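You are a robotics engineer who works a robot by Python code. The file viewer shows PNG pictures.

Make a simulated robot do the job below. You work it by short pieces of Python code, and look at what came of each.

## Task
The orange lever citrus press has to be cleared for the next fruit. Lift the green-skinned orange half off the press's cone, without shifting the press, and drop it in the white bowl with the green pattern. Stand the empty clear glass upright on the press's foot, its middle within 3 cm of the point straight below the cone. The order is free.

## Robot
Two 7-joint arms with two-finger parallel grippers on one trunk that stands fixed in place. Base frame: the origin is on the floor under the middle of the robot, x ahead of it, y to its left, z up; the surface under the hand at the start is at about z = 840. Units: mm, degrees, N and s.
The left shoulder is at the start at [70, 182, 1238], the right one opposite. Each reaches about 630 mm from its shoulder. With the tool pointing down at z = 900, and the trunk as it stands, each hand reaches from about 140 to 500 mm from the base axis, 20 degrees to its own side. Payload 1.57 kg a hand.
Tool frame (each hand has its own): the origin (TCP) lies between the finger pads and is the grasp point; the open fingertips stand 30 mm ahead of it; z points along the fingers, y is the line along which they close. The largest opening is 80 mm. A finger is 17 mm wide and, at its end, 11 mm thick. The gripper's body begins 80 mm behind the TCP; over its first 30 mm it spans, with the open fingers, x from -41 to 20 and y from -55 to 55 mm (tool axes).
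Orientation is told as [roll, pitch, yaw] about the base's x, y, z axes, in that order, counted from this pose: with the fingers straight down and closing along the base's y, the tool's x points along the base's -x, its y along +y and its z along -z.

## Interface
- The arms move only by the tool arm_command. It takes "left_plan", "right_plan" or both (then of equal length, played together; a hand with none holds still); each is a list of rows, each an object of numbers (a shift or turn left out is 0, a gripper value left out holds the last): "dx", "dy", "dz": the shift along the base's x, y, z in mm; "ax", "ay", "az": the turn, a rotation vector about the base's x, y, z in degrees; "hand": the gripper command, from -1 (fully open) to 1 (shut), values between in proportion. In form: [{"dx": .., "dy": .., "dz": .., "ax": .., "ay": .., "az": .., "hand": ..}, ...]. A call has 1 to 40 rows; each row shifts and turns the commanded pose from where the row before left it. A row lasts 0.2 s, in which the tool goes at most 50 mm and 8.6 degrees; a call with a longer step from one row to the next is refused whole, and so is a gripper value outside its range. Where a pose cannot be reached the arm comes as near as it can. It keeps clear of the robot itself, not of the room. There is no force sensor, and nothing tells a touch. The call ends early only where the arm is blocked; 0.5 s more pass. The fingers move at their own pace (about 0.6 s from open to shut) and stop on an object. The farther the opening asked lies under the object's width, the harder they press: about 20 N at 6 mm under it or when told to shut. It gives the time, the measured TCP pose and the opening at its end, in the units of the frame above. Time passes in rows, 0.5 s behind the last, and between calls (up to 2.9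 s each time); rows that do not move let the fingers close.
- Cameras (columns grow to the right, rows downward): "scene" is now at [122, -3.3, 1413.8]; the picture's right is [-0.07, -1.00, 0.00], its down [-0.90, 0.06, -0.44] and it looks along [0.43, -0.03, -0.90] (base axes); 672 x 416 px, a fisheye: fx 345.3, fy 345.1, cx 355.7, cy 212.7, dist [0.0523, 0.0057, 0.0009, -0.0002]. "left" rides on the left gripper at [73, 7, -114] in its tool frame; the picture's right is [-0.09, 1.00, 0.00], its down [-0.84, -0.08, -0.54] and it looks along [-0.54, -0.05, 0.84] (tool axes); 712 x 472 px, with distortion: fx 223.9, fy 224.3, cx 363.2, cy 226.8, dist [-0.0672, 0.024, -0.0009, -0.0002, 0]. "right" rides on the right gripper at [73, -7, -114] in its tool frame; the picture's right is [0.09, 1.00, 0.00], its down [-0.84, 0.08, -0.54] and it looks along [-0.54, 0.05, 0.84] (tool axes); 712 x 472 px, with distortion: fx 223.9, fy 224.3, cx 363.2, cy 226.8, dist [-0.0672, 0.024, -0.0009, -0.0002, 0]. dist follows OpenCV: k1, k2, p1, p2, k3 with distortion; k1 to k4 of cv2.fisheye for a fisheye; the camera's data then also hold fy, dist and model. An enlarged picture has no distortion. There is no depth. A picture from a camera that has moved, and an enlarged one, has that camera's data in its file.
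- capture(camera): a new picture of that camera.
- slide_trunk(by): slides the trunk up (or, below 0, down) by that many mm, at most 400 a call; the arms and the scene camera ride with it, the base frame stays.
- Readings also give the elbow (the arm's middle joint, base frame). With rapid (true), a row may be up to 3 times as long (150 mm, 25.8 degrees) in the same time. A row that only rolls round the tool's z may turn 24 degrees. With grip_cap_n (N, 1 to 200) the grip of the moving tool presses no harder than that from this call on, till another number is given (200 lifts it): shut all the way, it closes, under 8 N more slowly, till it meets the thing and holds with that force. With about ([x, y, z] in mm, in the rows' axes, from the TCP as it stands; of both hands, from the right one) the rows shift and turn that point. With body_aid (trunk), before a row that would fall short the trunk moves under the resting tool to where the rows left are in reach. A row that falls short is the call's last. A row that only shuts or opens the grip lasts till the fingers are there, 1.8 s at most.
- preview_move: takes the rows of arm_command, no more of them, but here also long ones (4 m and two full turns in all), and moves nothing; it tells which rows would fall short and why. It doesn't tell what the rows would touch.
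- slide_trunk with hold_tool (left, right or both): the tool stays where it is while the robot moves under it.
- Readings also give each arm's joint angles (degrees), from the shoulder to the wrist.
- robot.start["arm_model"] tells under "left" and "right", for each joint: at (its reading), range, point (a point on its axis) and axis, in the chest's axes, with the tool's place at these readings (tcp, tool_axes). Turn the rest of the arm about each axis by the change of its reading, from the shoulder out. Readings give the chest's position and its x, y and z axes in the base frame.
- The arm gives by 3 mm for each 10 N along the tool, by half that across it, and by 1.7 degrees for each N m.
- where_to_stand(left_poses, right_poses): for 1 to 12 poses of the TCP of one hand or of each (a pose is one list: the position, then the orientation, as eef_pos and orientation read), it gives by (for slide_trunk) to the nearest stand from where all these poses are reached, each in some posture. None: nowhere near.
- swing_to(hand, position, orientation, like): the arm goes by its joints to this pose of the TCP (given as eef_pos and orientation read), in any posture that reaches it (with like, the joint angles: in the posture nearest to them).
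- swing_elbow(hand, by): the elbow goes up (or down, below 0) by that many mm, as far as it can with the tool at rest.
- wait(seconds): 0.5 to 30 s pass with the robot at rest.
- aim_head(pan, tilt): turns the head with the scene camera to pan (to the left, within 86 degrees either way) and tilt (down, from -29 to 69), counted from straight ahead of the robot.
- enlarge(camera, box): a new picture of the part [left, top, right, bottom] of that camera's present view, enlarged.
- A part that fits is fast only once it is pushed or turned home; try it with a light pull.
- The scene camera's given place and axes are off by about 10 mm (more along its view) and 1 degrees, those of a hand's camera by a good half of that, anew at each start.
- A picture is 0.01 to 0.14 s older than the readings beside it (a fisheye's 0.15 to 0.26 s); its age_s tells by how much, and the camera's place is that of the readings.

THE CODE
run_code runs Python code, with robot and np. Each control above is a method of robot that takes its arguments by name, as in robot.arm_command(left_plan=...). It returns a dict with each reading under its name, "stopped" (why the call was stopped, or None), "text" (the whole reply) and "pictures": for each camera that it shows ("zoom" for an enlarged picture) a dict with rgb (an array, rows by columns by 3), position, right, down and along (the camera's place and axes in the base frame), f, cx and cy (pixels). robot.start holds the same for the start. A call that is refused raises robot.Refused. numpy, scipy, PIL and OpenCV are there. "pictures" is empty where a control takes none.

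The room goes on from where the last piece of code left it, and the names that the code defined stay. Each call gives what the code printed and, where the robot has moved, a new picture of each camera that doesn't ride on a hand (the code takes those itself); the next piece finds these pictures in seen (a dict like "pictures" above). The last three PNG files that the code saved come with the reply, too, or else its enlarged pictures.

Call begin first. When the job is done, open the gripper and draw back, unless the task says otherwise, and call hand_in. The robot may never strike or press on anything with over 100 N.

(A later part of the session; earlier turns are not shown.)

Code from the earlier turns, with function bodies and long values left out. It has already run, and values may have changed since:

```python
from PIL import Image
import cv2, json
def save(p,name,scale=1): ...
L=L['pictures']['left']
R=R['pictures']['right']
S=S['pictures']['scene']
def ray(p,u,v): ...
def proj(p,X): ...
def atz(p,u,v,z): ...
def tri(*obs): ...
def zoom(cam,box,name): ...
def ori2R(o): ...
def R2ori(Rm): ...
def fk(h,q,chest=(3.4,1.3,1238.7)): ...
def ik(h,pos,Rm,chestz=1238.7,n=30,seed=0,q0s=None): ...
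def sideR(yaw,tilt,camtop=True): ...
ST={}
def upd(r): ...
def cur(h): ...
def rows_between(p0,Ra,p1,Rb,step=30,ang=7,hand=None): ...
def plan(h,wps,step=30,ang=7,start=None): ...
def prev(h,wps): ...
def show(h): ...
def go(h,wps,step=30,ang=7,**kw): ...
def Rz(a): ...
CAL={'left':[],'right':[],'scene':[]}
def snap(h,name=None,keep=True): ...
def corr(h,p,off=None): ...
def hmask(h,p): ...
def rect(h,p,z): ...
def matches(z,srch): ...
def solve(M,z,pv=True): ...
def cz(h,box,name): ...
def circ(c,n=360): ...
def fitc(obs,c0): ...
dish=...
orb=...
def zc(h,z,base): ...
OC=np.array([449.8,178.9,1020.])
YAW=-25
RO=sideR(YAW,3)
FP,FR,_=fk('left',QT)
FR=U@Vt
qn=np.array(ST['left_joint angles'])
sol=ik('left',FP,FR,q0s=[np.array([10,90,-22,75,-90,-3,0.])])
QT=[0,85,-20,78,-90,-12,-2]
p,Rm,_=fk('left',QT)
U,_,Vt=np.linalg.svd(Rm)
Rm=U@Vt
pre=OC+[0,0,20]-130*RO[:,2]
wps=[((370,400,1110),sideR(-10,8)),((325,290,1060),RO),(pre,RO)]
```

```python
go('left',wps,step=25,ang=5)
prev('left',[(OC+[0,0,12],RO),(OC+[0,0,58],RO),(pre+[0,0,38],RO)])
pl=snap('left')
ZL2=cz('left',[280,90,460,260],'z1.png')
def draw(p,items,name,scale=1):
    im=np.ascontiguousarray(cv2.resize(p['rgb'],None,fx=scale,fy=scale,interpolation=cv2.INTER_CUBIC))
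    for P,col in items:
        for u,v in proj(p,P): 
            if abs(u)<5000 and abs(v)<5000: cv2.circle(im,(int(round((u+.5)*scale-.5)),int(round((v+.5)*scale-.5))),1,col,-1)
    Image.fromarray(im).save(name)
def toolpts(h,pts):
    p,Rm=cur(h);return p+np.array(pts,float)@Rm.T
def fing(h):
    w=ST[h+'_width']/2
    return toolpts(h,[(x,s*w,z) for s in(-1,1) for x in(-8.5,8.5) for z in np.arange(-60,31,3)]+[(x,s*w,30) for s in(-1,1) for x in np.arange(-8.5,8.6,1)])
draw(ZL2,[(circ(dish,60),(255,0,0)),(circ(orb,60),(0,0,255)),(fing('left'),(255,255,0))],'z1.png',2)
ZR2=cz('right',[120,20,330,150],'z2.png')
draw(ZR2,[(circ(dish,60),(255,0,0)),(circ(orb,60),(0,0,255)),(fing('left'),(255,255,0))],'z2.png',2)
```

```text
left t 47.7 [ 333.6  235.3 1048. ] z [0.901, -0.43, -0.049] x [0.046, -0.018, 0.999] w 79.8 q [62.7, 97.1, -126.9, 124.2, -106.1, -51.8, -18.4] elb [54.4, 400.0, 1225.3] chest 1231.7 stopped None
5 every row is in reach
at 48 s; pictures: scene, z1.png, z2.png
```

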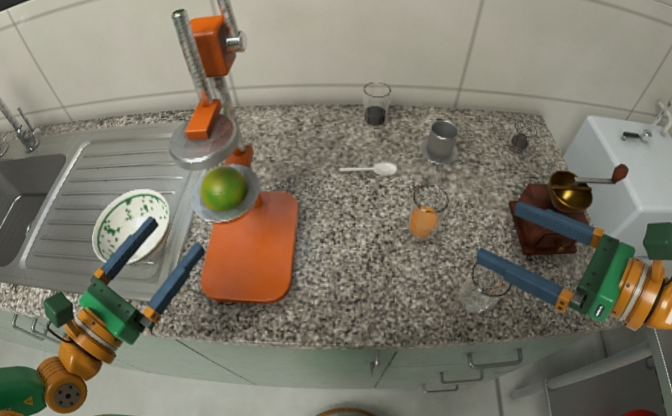

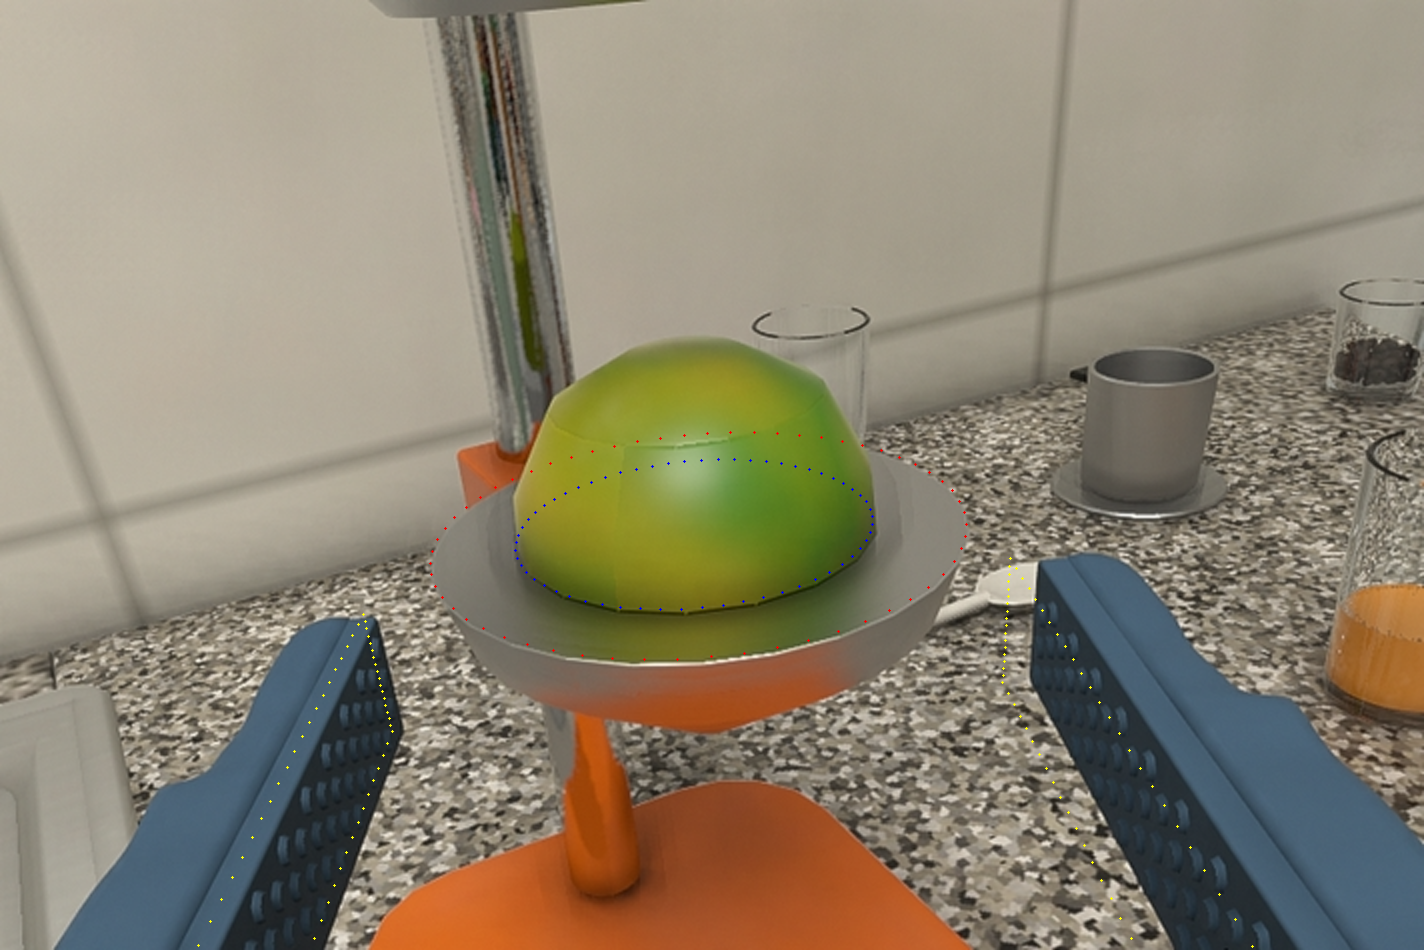

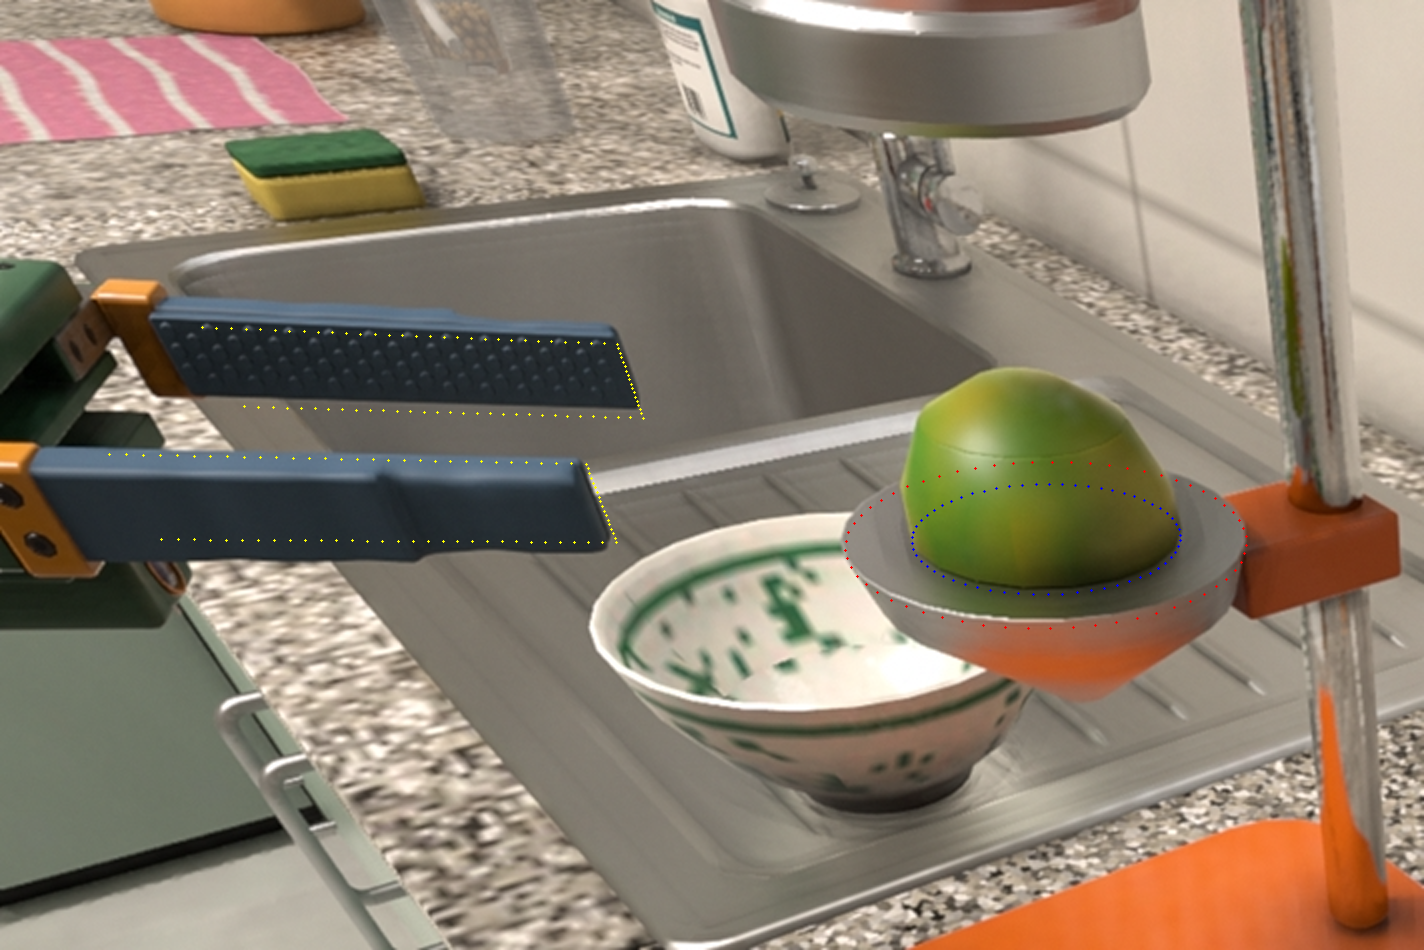

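```python
Sc=corr('scene',S);Rc=corr('right',R);Lc=corr('left',L);R3=corr('right',CAL['right'][2])
print('grinder knob',tri((Sc,1208/2,207/2),(Rc,135/2,460/2),(R3,308/2,543/2)))
print('grinder hopper',tri((Sc,1108/2,240/2),(Rc,300/2,432/2)))
print('grinder corners',[atz(Sc,u/2,v/2,845) for u,v in[(1017,368),(1125,366),(988,268)]])
print('juice rim',tri((Sc,828/2,261/2),(R3,793/2,500/2),(Lc,340/2,453/2)))
VP=np.array([290,-10,985.]);VR=sideR(50,5)
prev('right',[((290,-100,1060),sideR(48,12)),(VP,VR)])
for nm,pos,Rm,cz_ in [('view',VP,VR,1232),('pick',np.array([356,-241,890.]),sideR(30,15),1130),('place',np.array([450,179,905.]),sideR(45,15),1130)]:
    print(nm)
    for s in ik('right',pos,Rm,chestz=cz_,n=20)[:8]: print('   ',round(s[0]),s[1],s[2])
```

```text
grinder knob (array([ 499.6, -504.8, 1030.1]), [2.1, 3.1, 1.0])
grinder hopper (array([ 496.6, -414.9,  977.3]), [0.8, 0.8])
grinder corners [array([ 437.8, -354.5,  845. ]), array([ 435.5, -488.5,  845. ]), array([ 564.6, -358.9,  845. ])]
juice rim (array([ 500.1, -150.6,  939.4]), [0.5, 0.5, 0.6])
4 right hand would fall short: row 2, 3, 4 (row 2: joint 3, 4 at its end (1 is at the shoulder); short by 34.0 mm and 2.0 degrees; another posture of the arm reaches the last pose; with body_aid the robot looks for a place from which the rows are in reach)
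view
    22 [ 15.4  54.6 -84.2 121.7 -93.2 -31.6 -58.6] [ 111.3 -347.  1092.7]
    22 [  2.   52.6 -68.1 121.7 -99.4 -22.9 -56.5] [  84.1 -342.8 1082.7]
    22 [ -23.2   38.4  -35.3  121.7  -23.1    6.2 -143.3] [  16.9 -307.4 1059.4]
    22 [ -22.8   38.8  -35.8  121.7  -18.1    6.  -148.1] [  18.2 -308.5 1059.9]
    22 [  -6.7   49.8  -57.4  121.7 -106.6  -16.6  -52.2] [  64.5 -336.6 1075.8]
    22 [ -9.2  48.6 -54.2 121.7  70.   14.5 130.2] [  58.2 -333.9 1073.5]
    20 [  50.7   48.2 -126.8  121.7  -82.3  -55.9  -57.3] [ 185. -333. 1121.]
    12 [-37.  -11.4   4.1 121.7 -98.9  59.2 -94.1] [ -40.4 -140.3 1046.7]
pick
    31 [  12.5   90.4  -71.9  113.3 -107.9  -38.2   -9.7] [  81.3 -400.7 1111.7]
    31 [   9.6   90.4  -69.1  113.3 -107.9  -38.2   -9.7] [  81.4 -400.7 1111.8]
    31 [  -1.4   90.5  -58.1  113.3 -107.8  -38.3   -9.7] [  81.7 -400.7 1111.9]
    31 [-32.7  26.8  27.4 113.4 102.5 -44.  108. ] [ -15.2 -289.7  958.4]
    31 [-26.6  17.2  33.3 113.4 -86.   55.8 -69.7] [  -4.2 -258.3  937.7]
    29 [  59.    90.4 -118.2  113.3 -108.2  -37.9   -9.5] [  80.3 -400.7 1111.1]
    24 [-41.8  44.5  18.5 113.3 -52.6  25.3 -87.2] [ -14.  -340.2 1002.6]
    20 [  67.8   90.4 -127.   113.3 -108.3  -37.8   -9.4] [  80.1 -400.7 1111. ]
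place
    21 [  48.5   -1.8  -82.5   73.6  -19.4  -30.4 -107.6] [ 235.5 -153.2  988.2]
    21 [ 57.8  -1.8 -95.3  73.3 -21.2 -34.1 -90.5] [ 253.6 -153.  1012.7]
    21 [  50.    -1.8  -84.5   73.3  -19.5  -31.1 -105.1] [ 238.8 -152.9  992.2]
    21 [  46.3   -2.4  -79.2   73.3  -18.1  -29.8 -112.7] [ 230.6 -151.1  983.1]
    19 [  40.7   -3.8  -71.2   73.4  -15.2  -28.  -125.1] [ 217.2 -146.3  970.6]
    19 [  68.6   -4.3 -110.5   73.3  -21.2  -38.4  -71.7] [ 268.9 -145.  1044.2]
    18 [  37.3   -5.2  -66.3   73.4  -12.9  -27.1 -133.3] [ 208.4 -142.   964. ]
    17 [  34.9   -6.1  -62.8   73.6  -10.5  -26.6 -139.8] [ 202.2 -138.9  959.7]
at 48 s; pictures: scene
```

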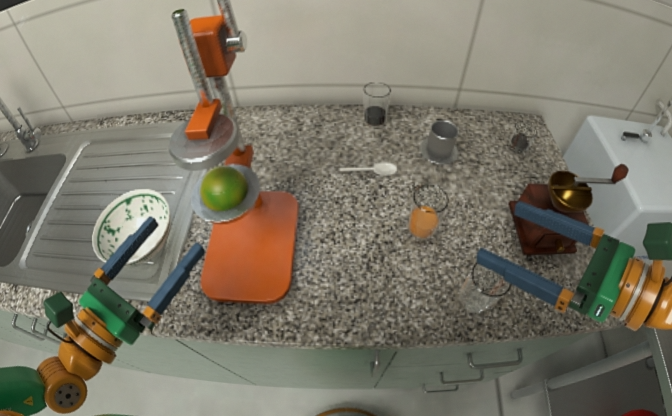

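```python
def fkR(h,q):
    p,Rm,_=fk(h,q,ST['chest position']);U,_,Vt=np.linalg.svd(Rm);return p,U@Vt
QT=np.array([20,90,-24,95,-90,-3,0.])
FP,FR=fkR('right',QT);print(FP,FR.round(2).tolist())
wps=[((400,-270,1170),sideR(25,10)),(FP,FR)]
rows=plan('right',wps);t=robot.preview_move(right_plan=rows)['text'];print(t)
if 'every row' in t:
    go('right',wps)
    qn=np.array(ST['right_joint angles'])
    for s in np.linspace(0,1,7):
        p,Rm,pt=fk('right',qn+(QT-qn)*s);print(p,Rm[:,2].round(2).tolist(),pt[3])
```

```text
[ 500.6 -389.  1212.9] [[0.01, 0.09, 1.0], [-0.01, -1.0, 0.09], [1.0, -0.01, -0.01]]
every row is in reach
right t 52.1 [ 499.5 -389.5 1212.4] z [0.995, 0.094, -0.014] x [0.015, -0.006, 1.0] w 80.0 q [102.8, 91.6, -106.8, 95.6, 66.1, 3.5, -156.5] elb [86.1, -398.0, 1228.5] chest 1231.8 stopped None
[ 497.9 -389.1 1219.5] [1.0, 0.1, -0.01] [  86.5 -401.1 1235.3]
[ 498.4 -386.6 1214.8] [0.99, 0.1, -0.04] [  87.4 -401.  1236.8]
[ 499.5 -387.2 1211.2] [0.99, 0.1, -0.06] [  88.6 -400.9 1237.7]
[ 501.  -389.3 1210.2] [0.99, 0.08, -0.07] [  89.9 -400.8 1238.2]
[ 502.6 -390.9 1212.1] [1.0, 0.07, -0.06] [  91.1 -400.7 1238.1]
[ 503.7 -390.4 1216. ] [1.0, 0.07, -0.04] [  92.  -400.6 1237.5]
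[ 504.2 -386.9 1219.9] [1.0, 0.09, -0.01] [  92.6 -400.6 1236.7]
at 52 s; pictures: scene
```

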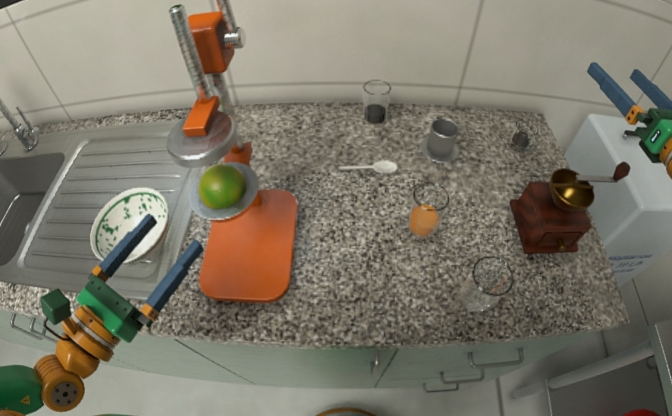

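```python
QT=np.array([10,80,-22,95,-90,-14,-5.])
p,Rm=fkR('right',QT);print(p,Rm.round(2).tolist())
r=upd(robot.swing_to(hand='right',position=p.tolist(),orientation=R2ori(Rm).tolist(),like=QT.tolist()));show('right');show('left')
wps=[((380,-150,1100),sideR(35,10)),((320,-30,1040),VR),(VP,VR)]
rows=plan('right',wps);t=robot.preview_move(right_plan=rows)['text'];print(t)
```

```text
[ 503.9 -366.9 1159.6] [[-0.04, 0.11, 0.99], [-0.11, -0.99, 0.11], [0.99, -0.1, 0.05]]
right t 55.6 [ 504.5 -368.  1158.7] z [0.993, 0.107, 0.054] x [-0.043, -0.109, 0.993] w 80.0 q [50.6, 87.4, -66.3, 97.1, -81.5, -18.9, -5.8] elb [97.6, -397.1, 1202.4] chest 1215.0 stopped None
left t 55.6 [ 333.6  235.1 1048. ] z [0.901, -0.43, -0.049] x [0.046, -0.018, 0.999] w 79.8 q [40.7, 100.3, -104.1, 128.4, -104.2, -51.9, -18.4] elb [54.0, 400.1, 1226.9] chest 1215.0 stopped None
every row is in reach
at 56 s; pictures: scene
```

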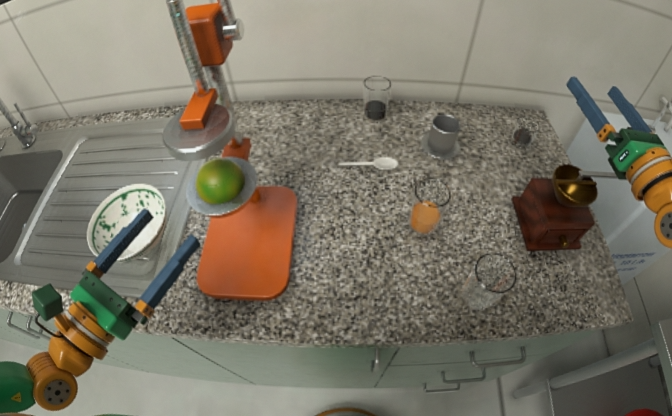

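```python
VP=np.array([320,0,955.]);VR=sideR(50,0)
wps=[((380,-150,1100),sideR(35,10)),((320,-20,1040),VR),(VP,VR)]
rows=plan('right',wps);t=robot.preview_move(right_plan=rows)['text'];print(t)
if 'every row' in t: go('right',wps,step=25,ang=5)
RO=sideR(YAW,1)
def gp(back,up,side=0): 
    f=RO[:,2].copy();f[2]=0;f/=np.linalg.norm(f)
    return OC+[0,0,up]-back*f+side*RO[:,1]
go('left',[(gp(90,15,-1.5),RO)],step=12,ang=3)
def look(boxL=[270,110,470,290],boxR=[270,50,420,150]):
    global ZL2,ZR2
    ZL2=cz('left',boxL,'z1.png')
    draw(ZL2,[(circ(dish,60),(255,0,0)),(circ(orb,60),(0,0,255)),(fing('left'),(255,255,0))],'z1.png',2)
    ZR2=cz('right',boxR,'z2.png')
    draw(ZR2,[(circ(dish,60),(255,0,0)),(fing('left'),(255,255,0))],'z2.png',2)
pr=corr('right',snap('right','r.png'));print(proj(pr,OC))
u,v=proj(pr,OC)[0]
look(boxR=[int(u-100),int(v-80),int(u+60),int(v+35)])
```

```text
every row is in reach
right t 61.0 [318.1  -0.3 956.1] z [0.643, 0.766, -0.0] x [-0.001, 0.001, 1.0] w 80.0 q [23.0, 45.9, -90.1, 105.5, -106.3, -38.1, -40.9] elb [138.7, -324.2, 1069.8] chest 1223.9 stopped None
left t 62.6 [ 368.8  218.4 1034.5] z [0.909, -0.416, -0.021] x [0.018, -0.01, 1.0] w 79.8 q [40.5, 85.5, -102.1, 119.2, -96.3, -53.3, -25.3] elb [94.5, 394.9, 1200.1] chest 1232.3 stopped None
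[[359.  94.]]
at 63 s; pictures: scene, r.png, z1.png, z2.png
```

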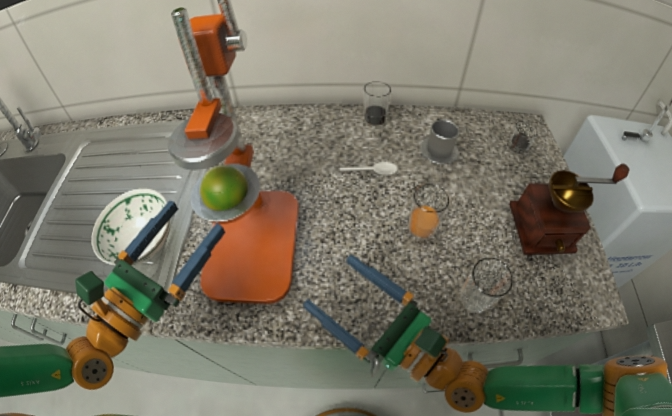

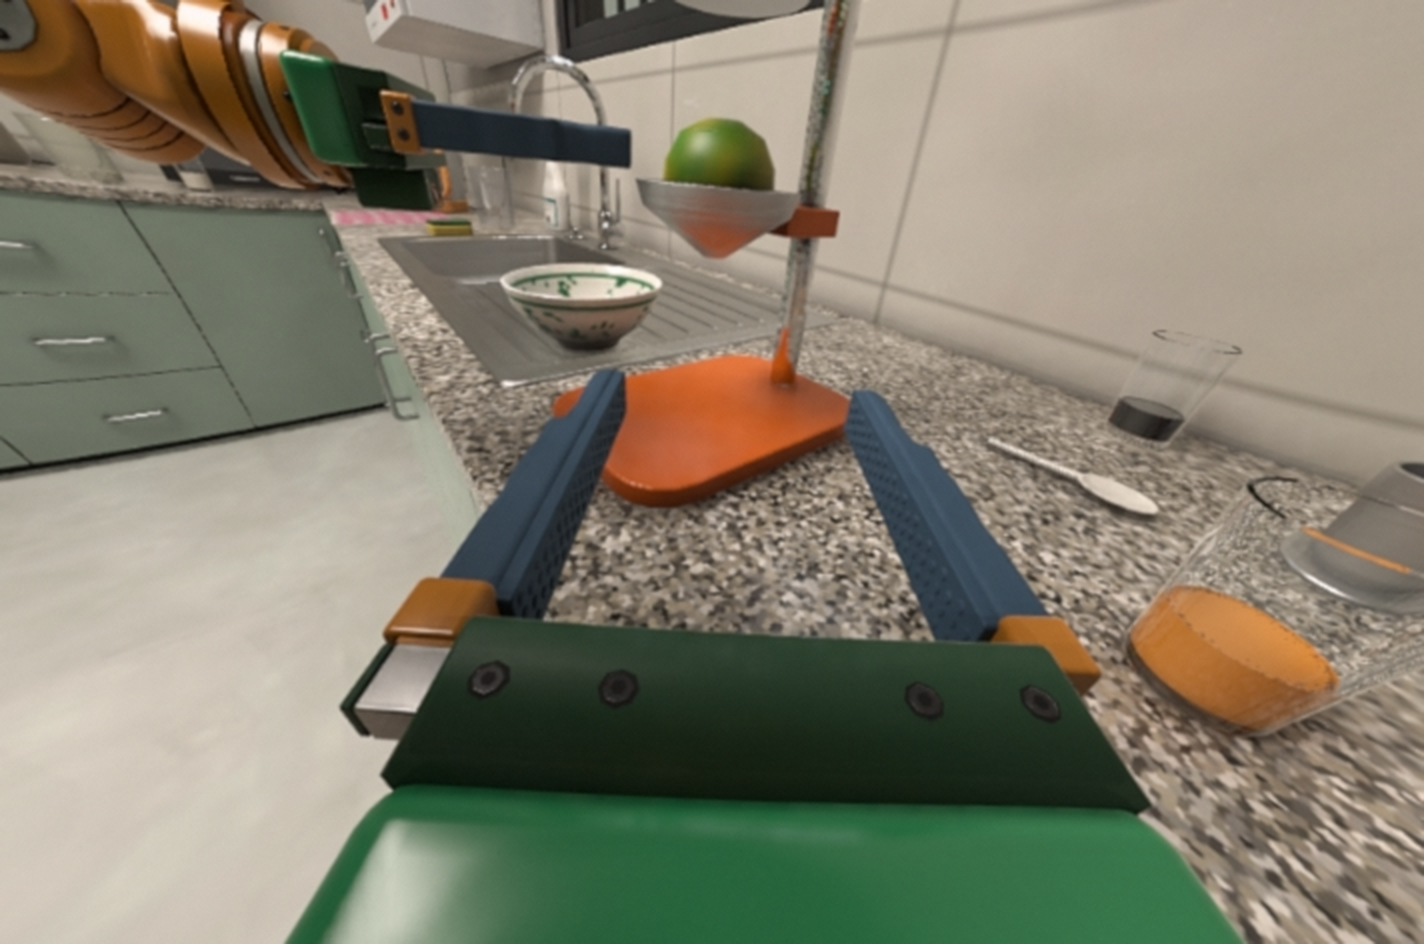

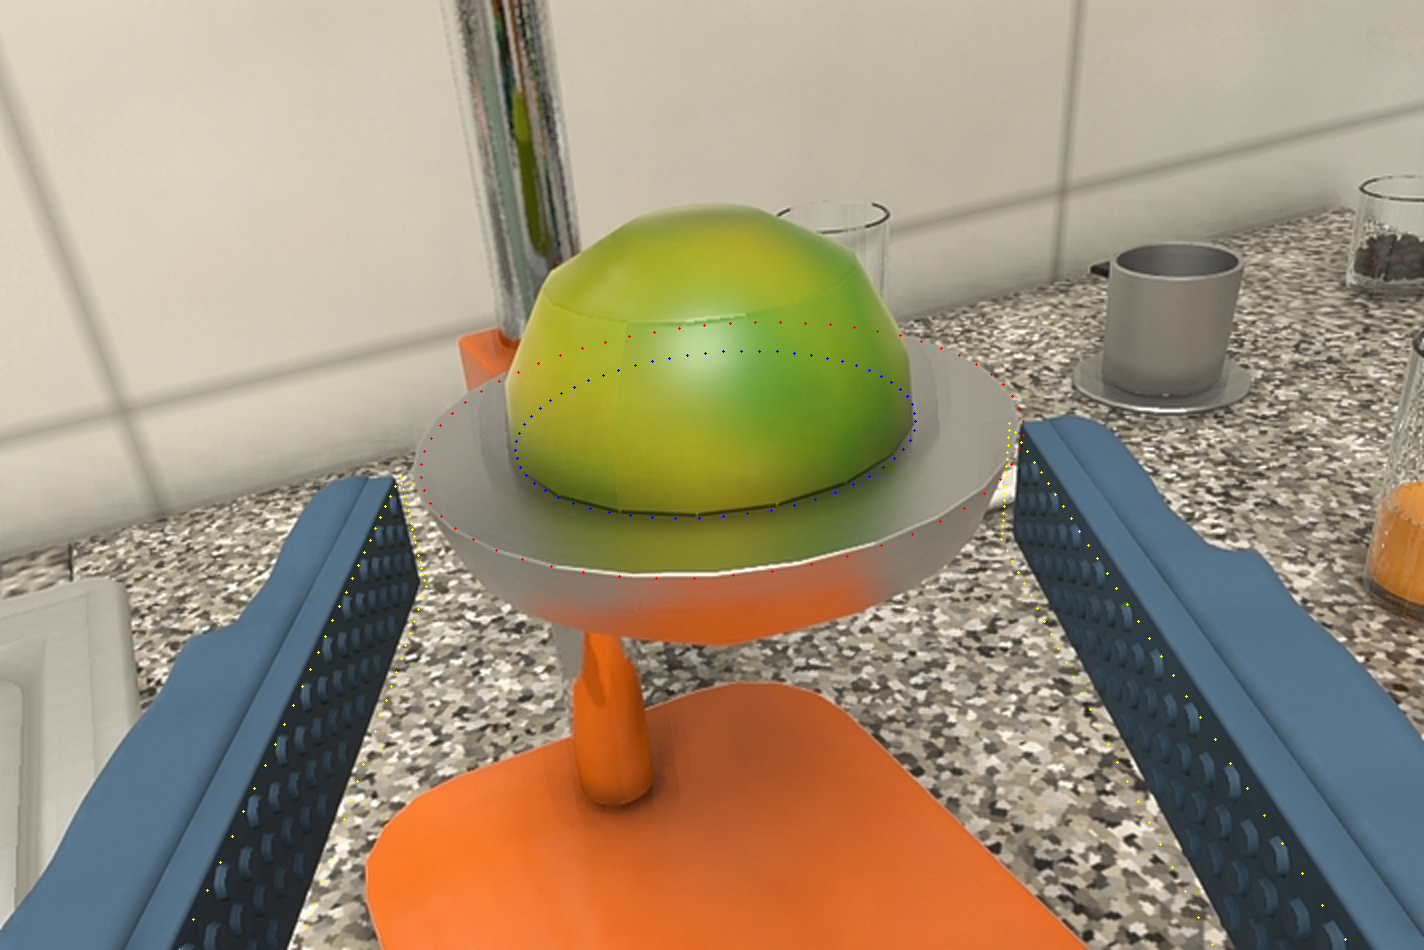

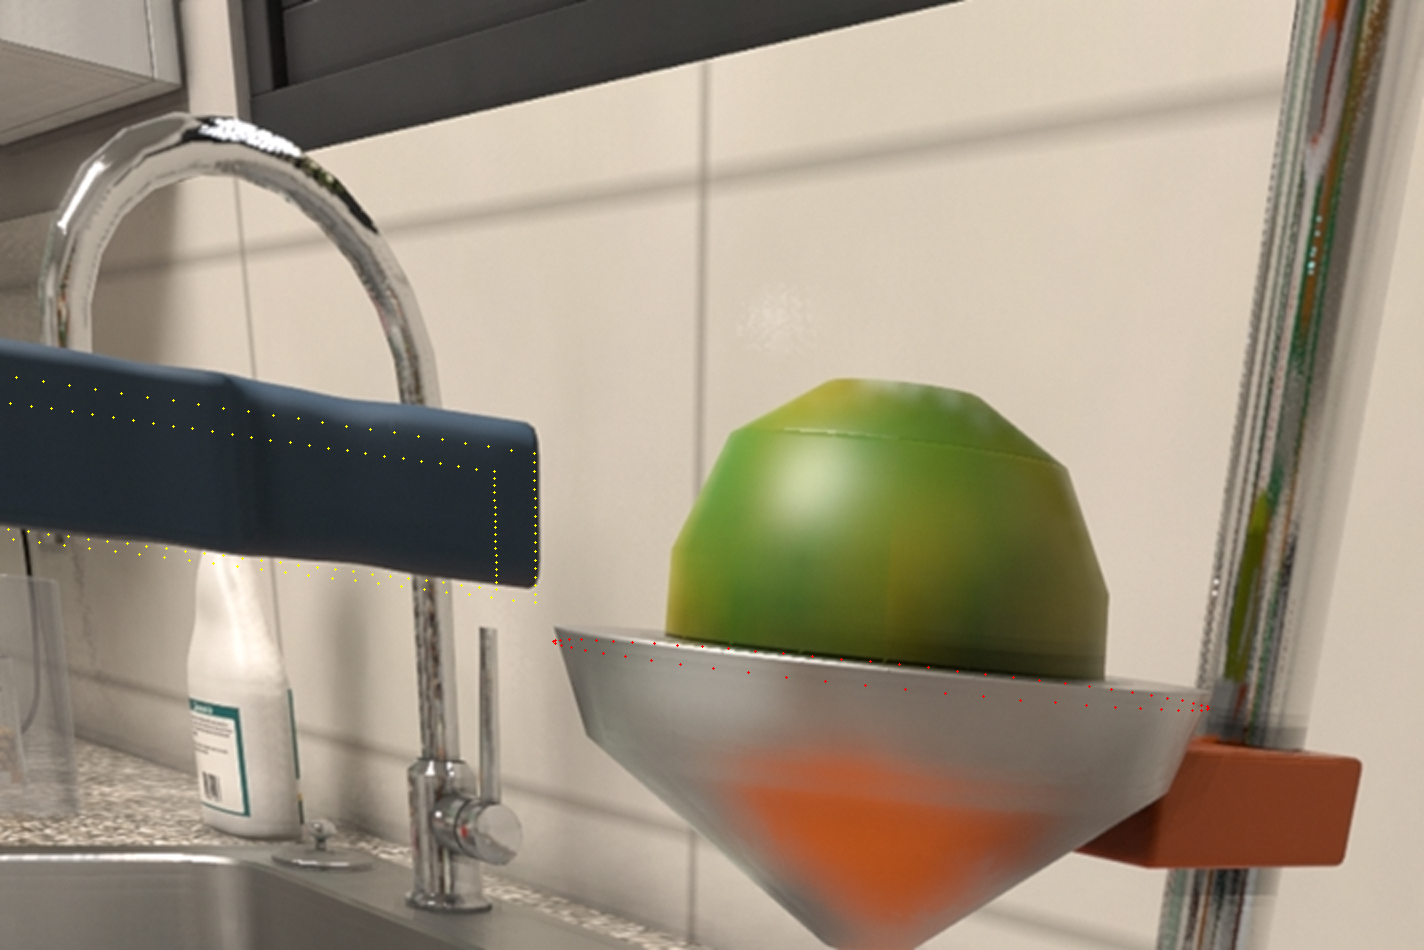

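```python
def settle(): upd(robot.wait(seconds=0.5))
settle();show('left')
go('left',[(gp(50,13,-0.8),RO)],step=8,ang=3);settle();show('left')
look(boxR=[int(u-100),int(v-80),int(u+60),int(v+35)])
```

```text
left t 63.1 [ 367.5  218.5 1034.4] z [0.908, -0.418, -0.021] x [0.018, -0.011, 1.0] w 79.8 q [40.3, 85.5, -102.2, 119.2, -96.4, -53.5, -25.4] elb [94.5, 394.9, 1200.1] chest 1232.3 stopped None
left t 64.7 [ 404.8  199.6 1033.1] z [0.905, -0.426, -0.019] x [0.017, -0.009, 1.0] w 79.8 q [43.7, 78.1, -98.1, 115.0, -89.9, -47.4, -28.3] elb [115.8, 391.8, 1181.2] chest 1232.3 stopped None
left t 65.2 [ 404.5  199.9 1033. ] z [0.905, -0.426, -0.021] x [0.019, -0.01, 1.0] w 79.8 q [43.6, 78.2, -98.1, 115.0, -89.8, -47.3, -28.4] elb [115.8, 391.8, 1181.2] chest 1232.3 stopped None
at 65 s; pictures: scene, z1.png, z2.png
```

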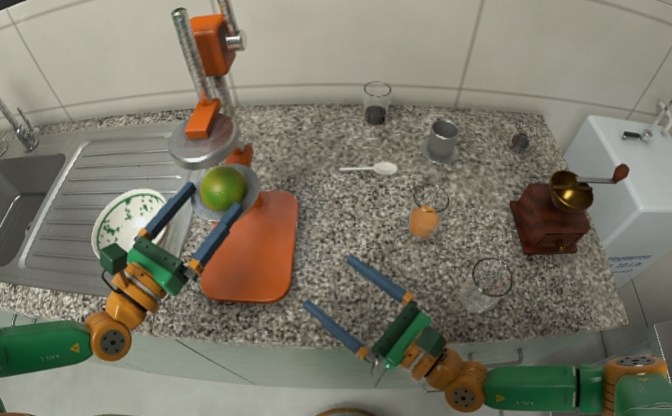

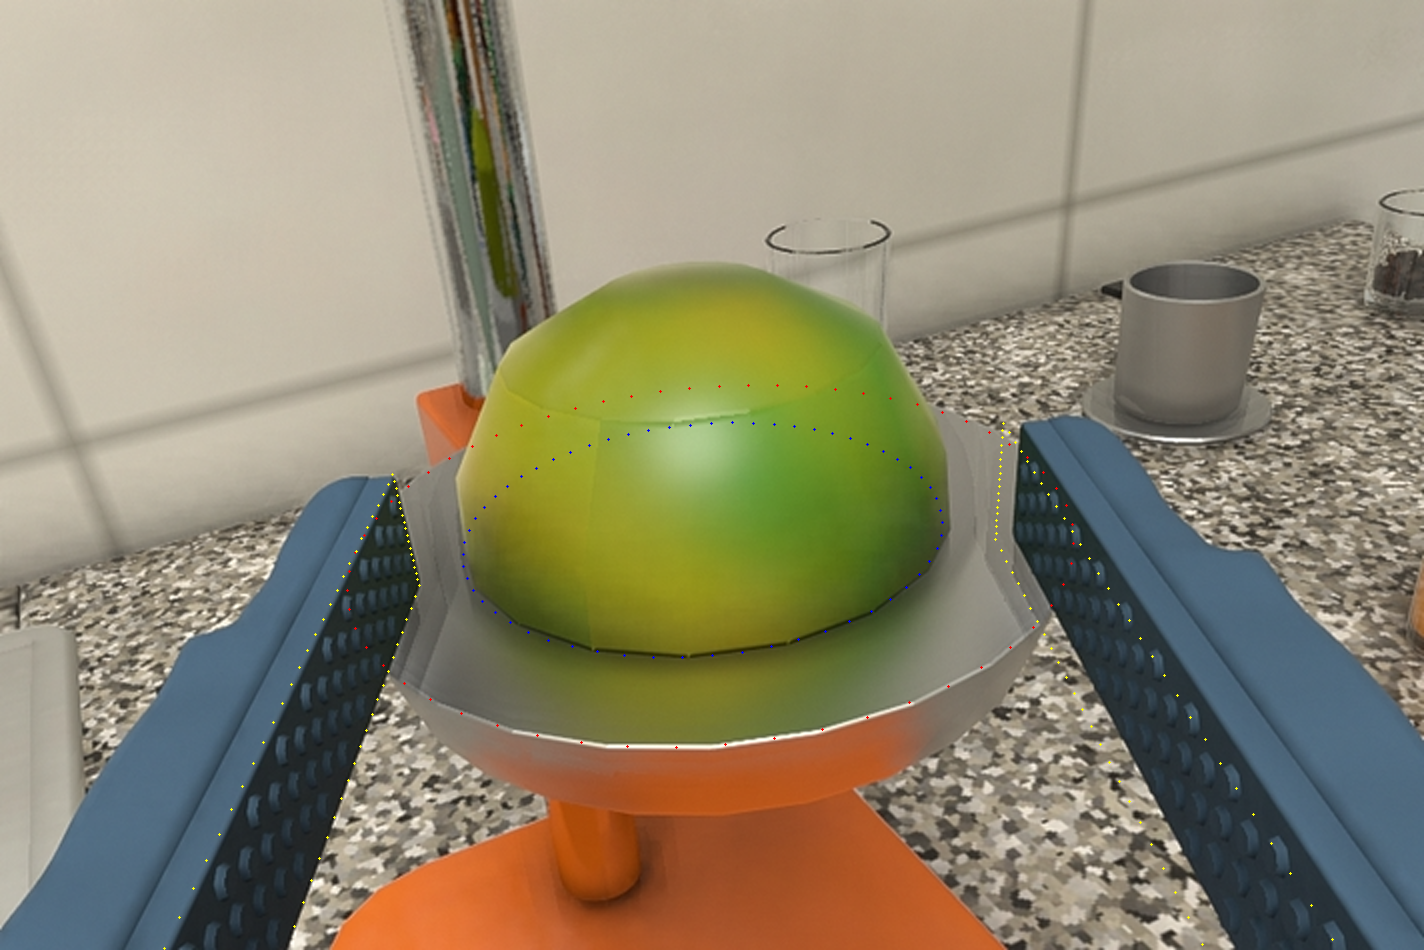

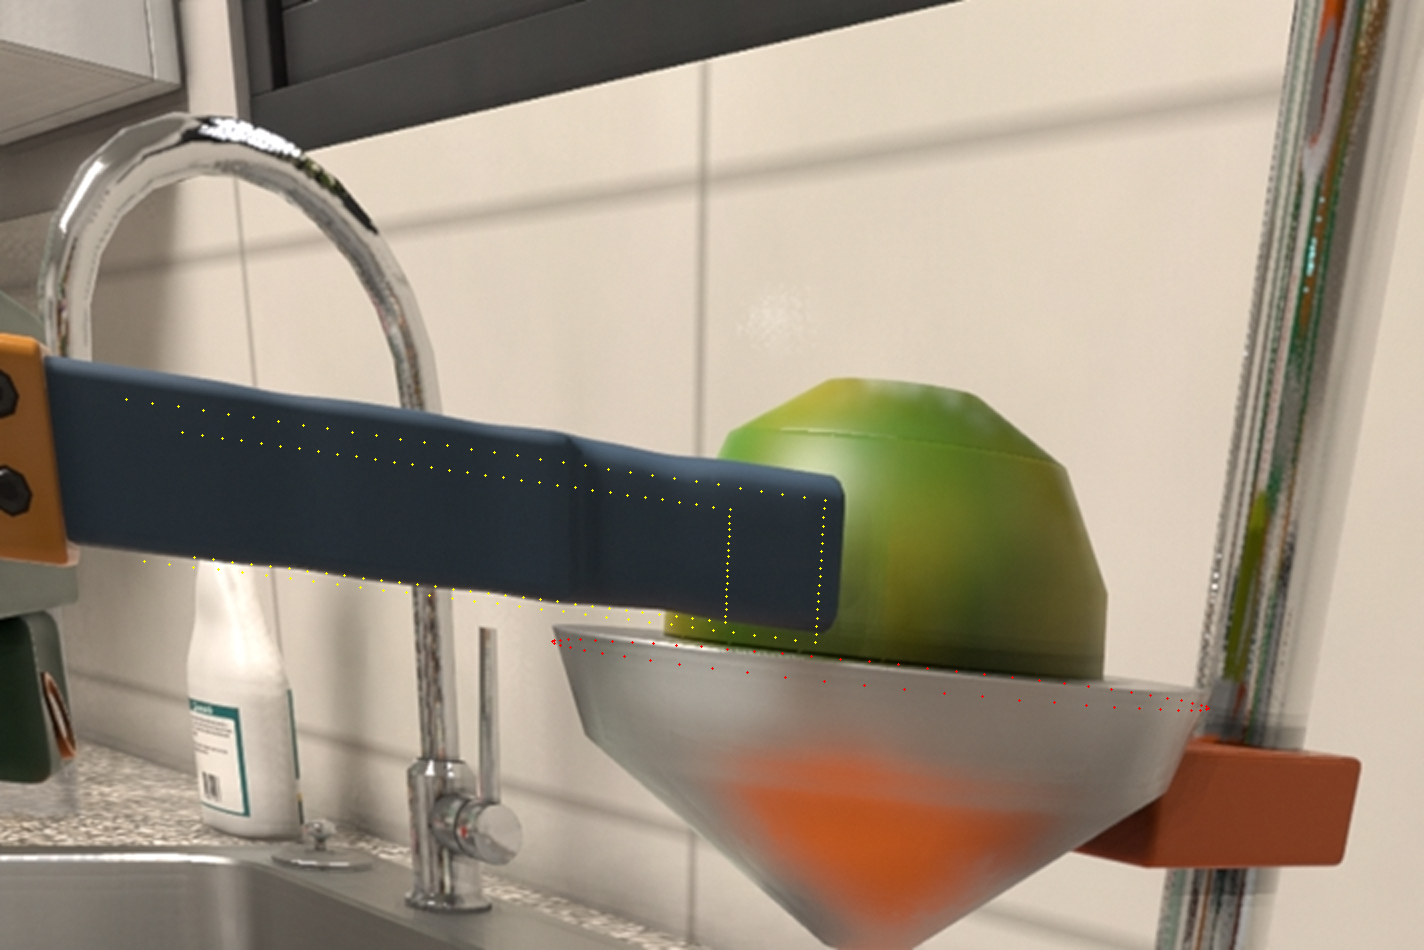

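```python
FW=np.array([np.cos(np.radians(YAW)),np.sin(np.radians(YAW)),0]);RT=np.array([FW[1],-FW[0],0]);UP=np.array([0,0,1.])
def rel(h,d,n,**kw):
    rows=[dict(dx=float(d[0]/n),dy=float(d[1]/n),dz=float(d[2]/n)) for _ in range(n)]
    r=upd(robot.arm_command(**{h+'_plan':rows},**kw))
    if r['stopped']: print(r['text'])
    settle();show(h)
rel('left',15*FW-1.1*RT-0.5*UP,3)
look(boxR=[int(u-100),int(v-80),int(u+60),int(v+35)])
```

```text
left t 66.6 [ 419.  195. 1032.] z [0.905, -0.426, -0.021] x [0.019, -0.01, 1.0] w 79.8 q [44.8, 75.5, -96.7, 113.0, -87.7, -45.3, -29.2] elb [121.9, 387.3, 1175.7] chest 1232.3 stopped None
at 67 s; pictures: scene, z1.png, z2.png
```

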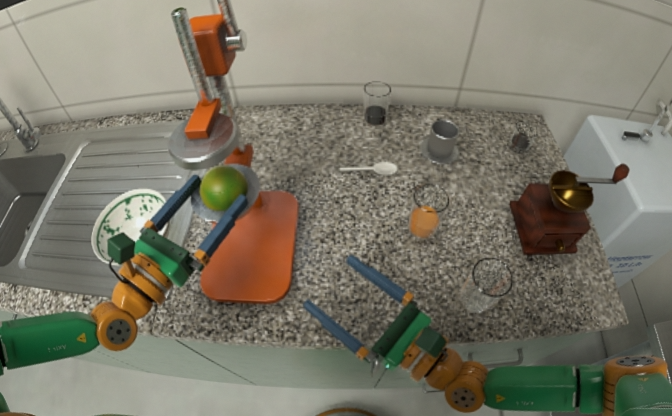

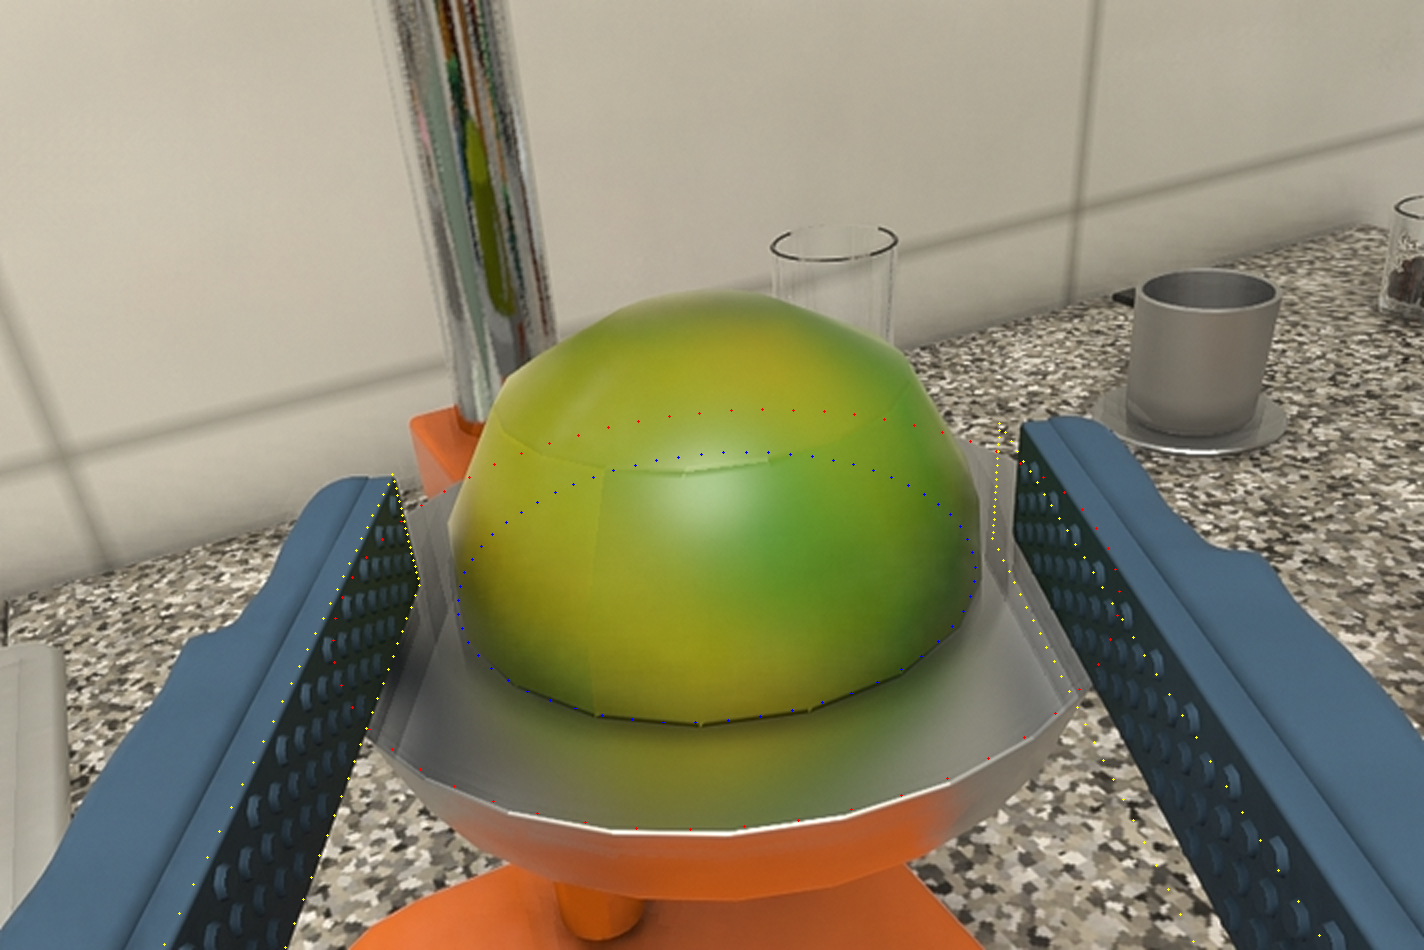

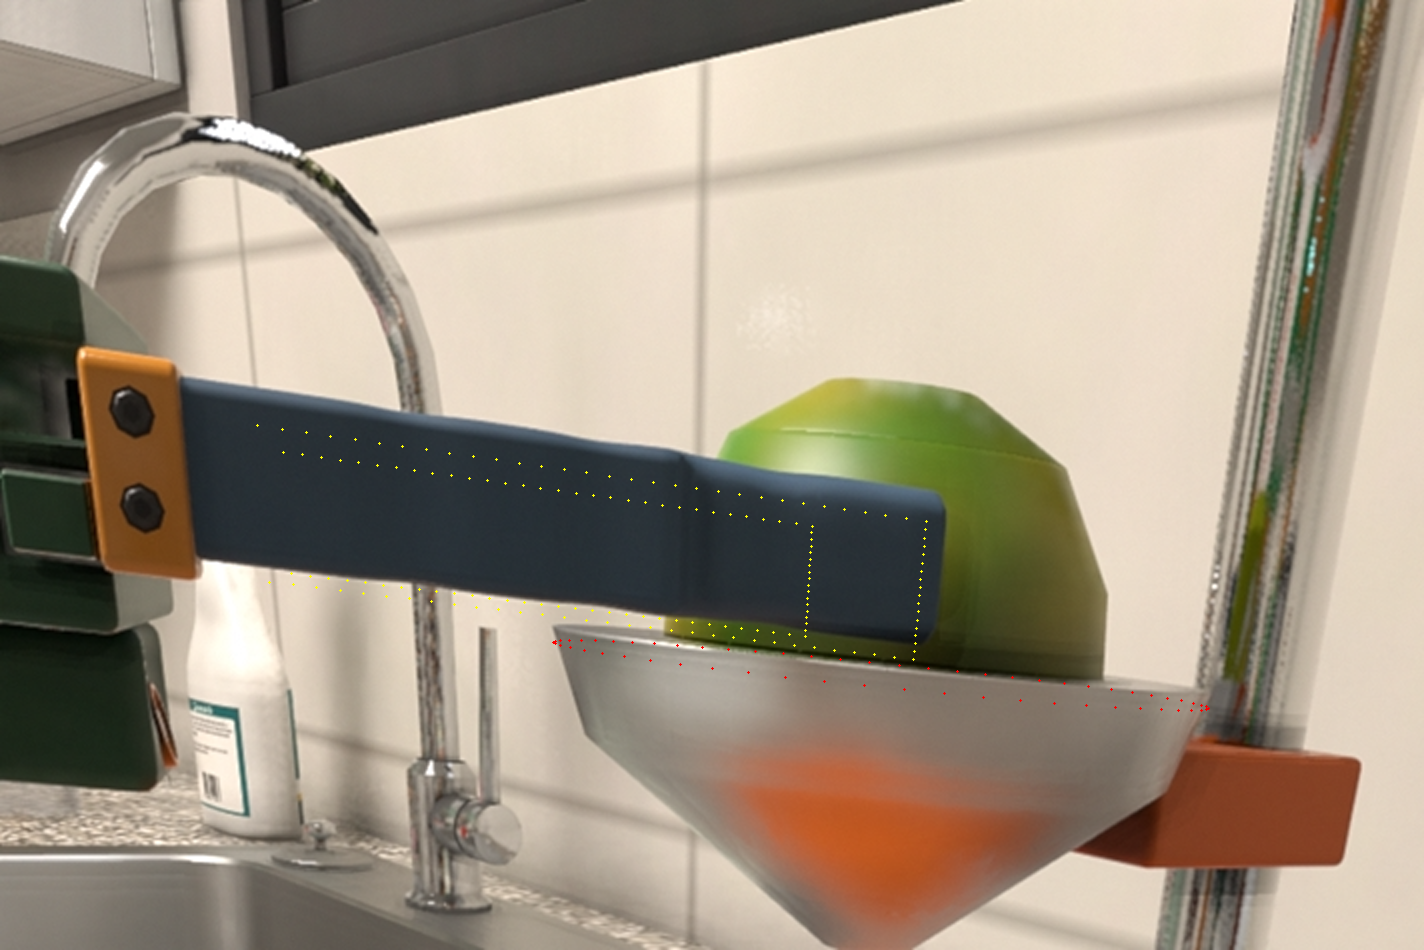

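```python
rel('left',27*FW+0.3*UP,5)
look(boxL=[260,130,480,310],boxR=[int(u-100),int(v-80),int(u+60),int(v+35)])
```

```text
left t 68.6 [ 443.8  182.7 1031.7] z [0.905, -0.424, -0.021] x [0.019, -0.01, 1.0] w 79.8 q [46.8, 70.3, -94.5, 109.0, -83.7, -41.9, -31.3] elb [137.5, 380.7, 1164.6] chest 1232.5 stopped None
at 69 s; pictures: scene, z1.png, z2.png
```

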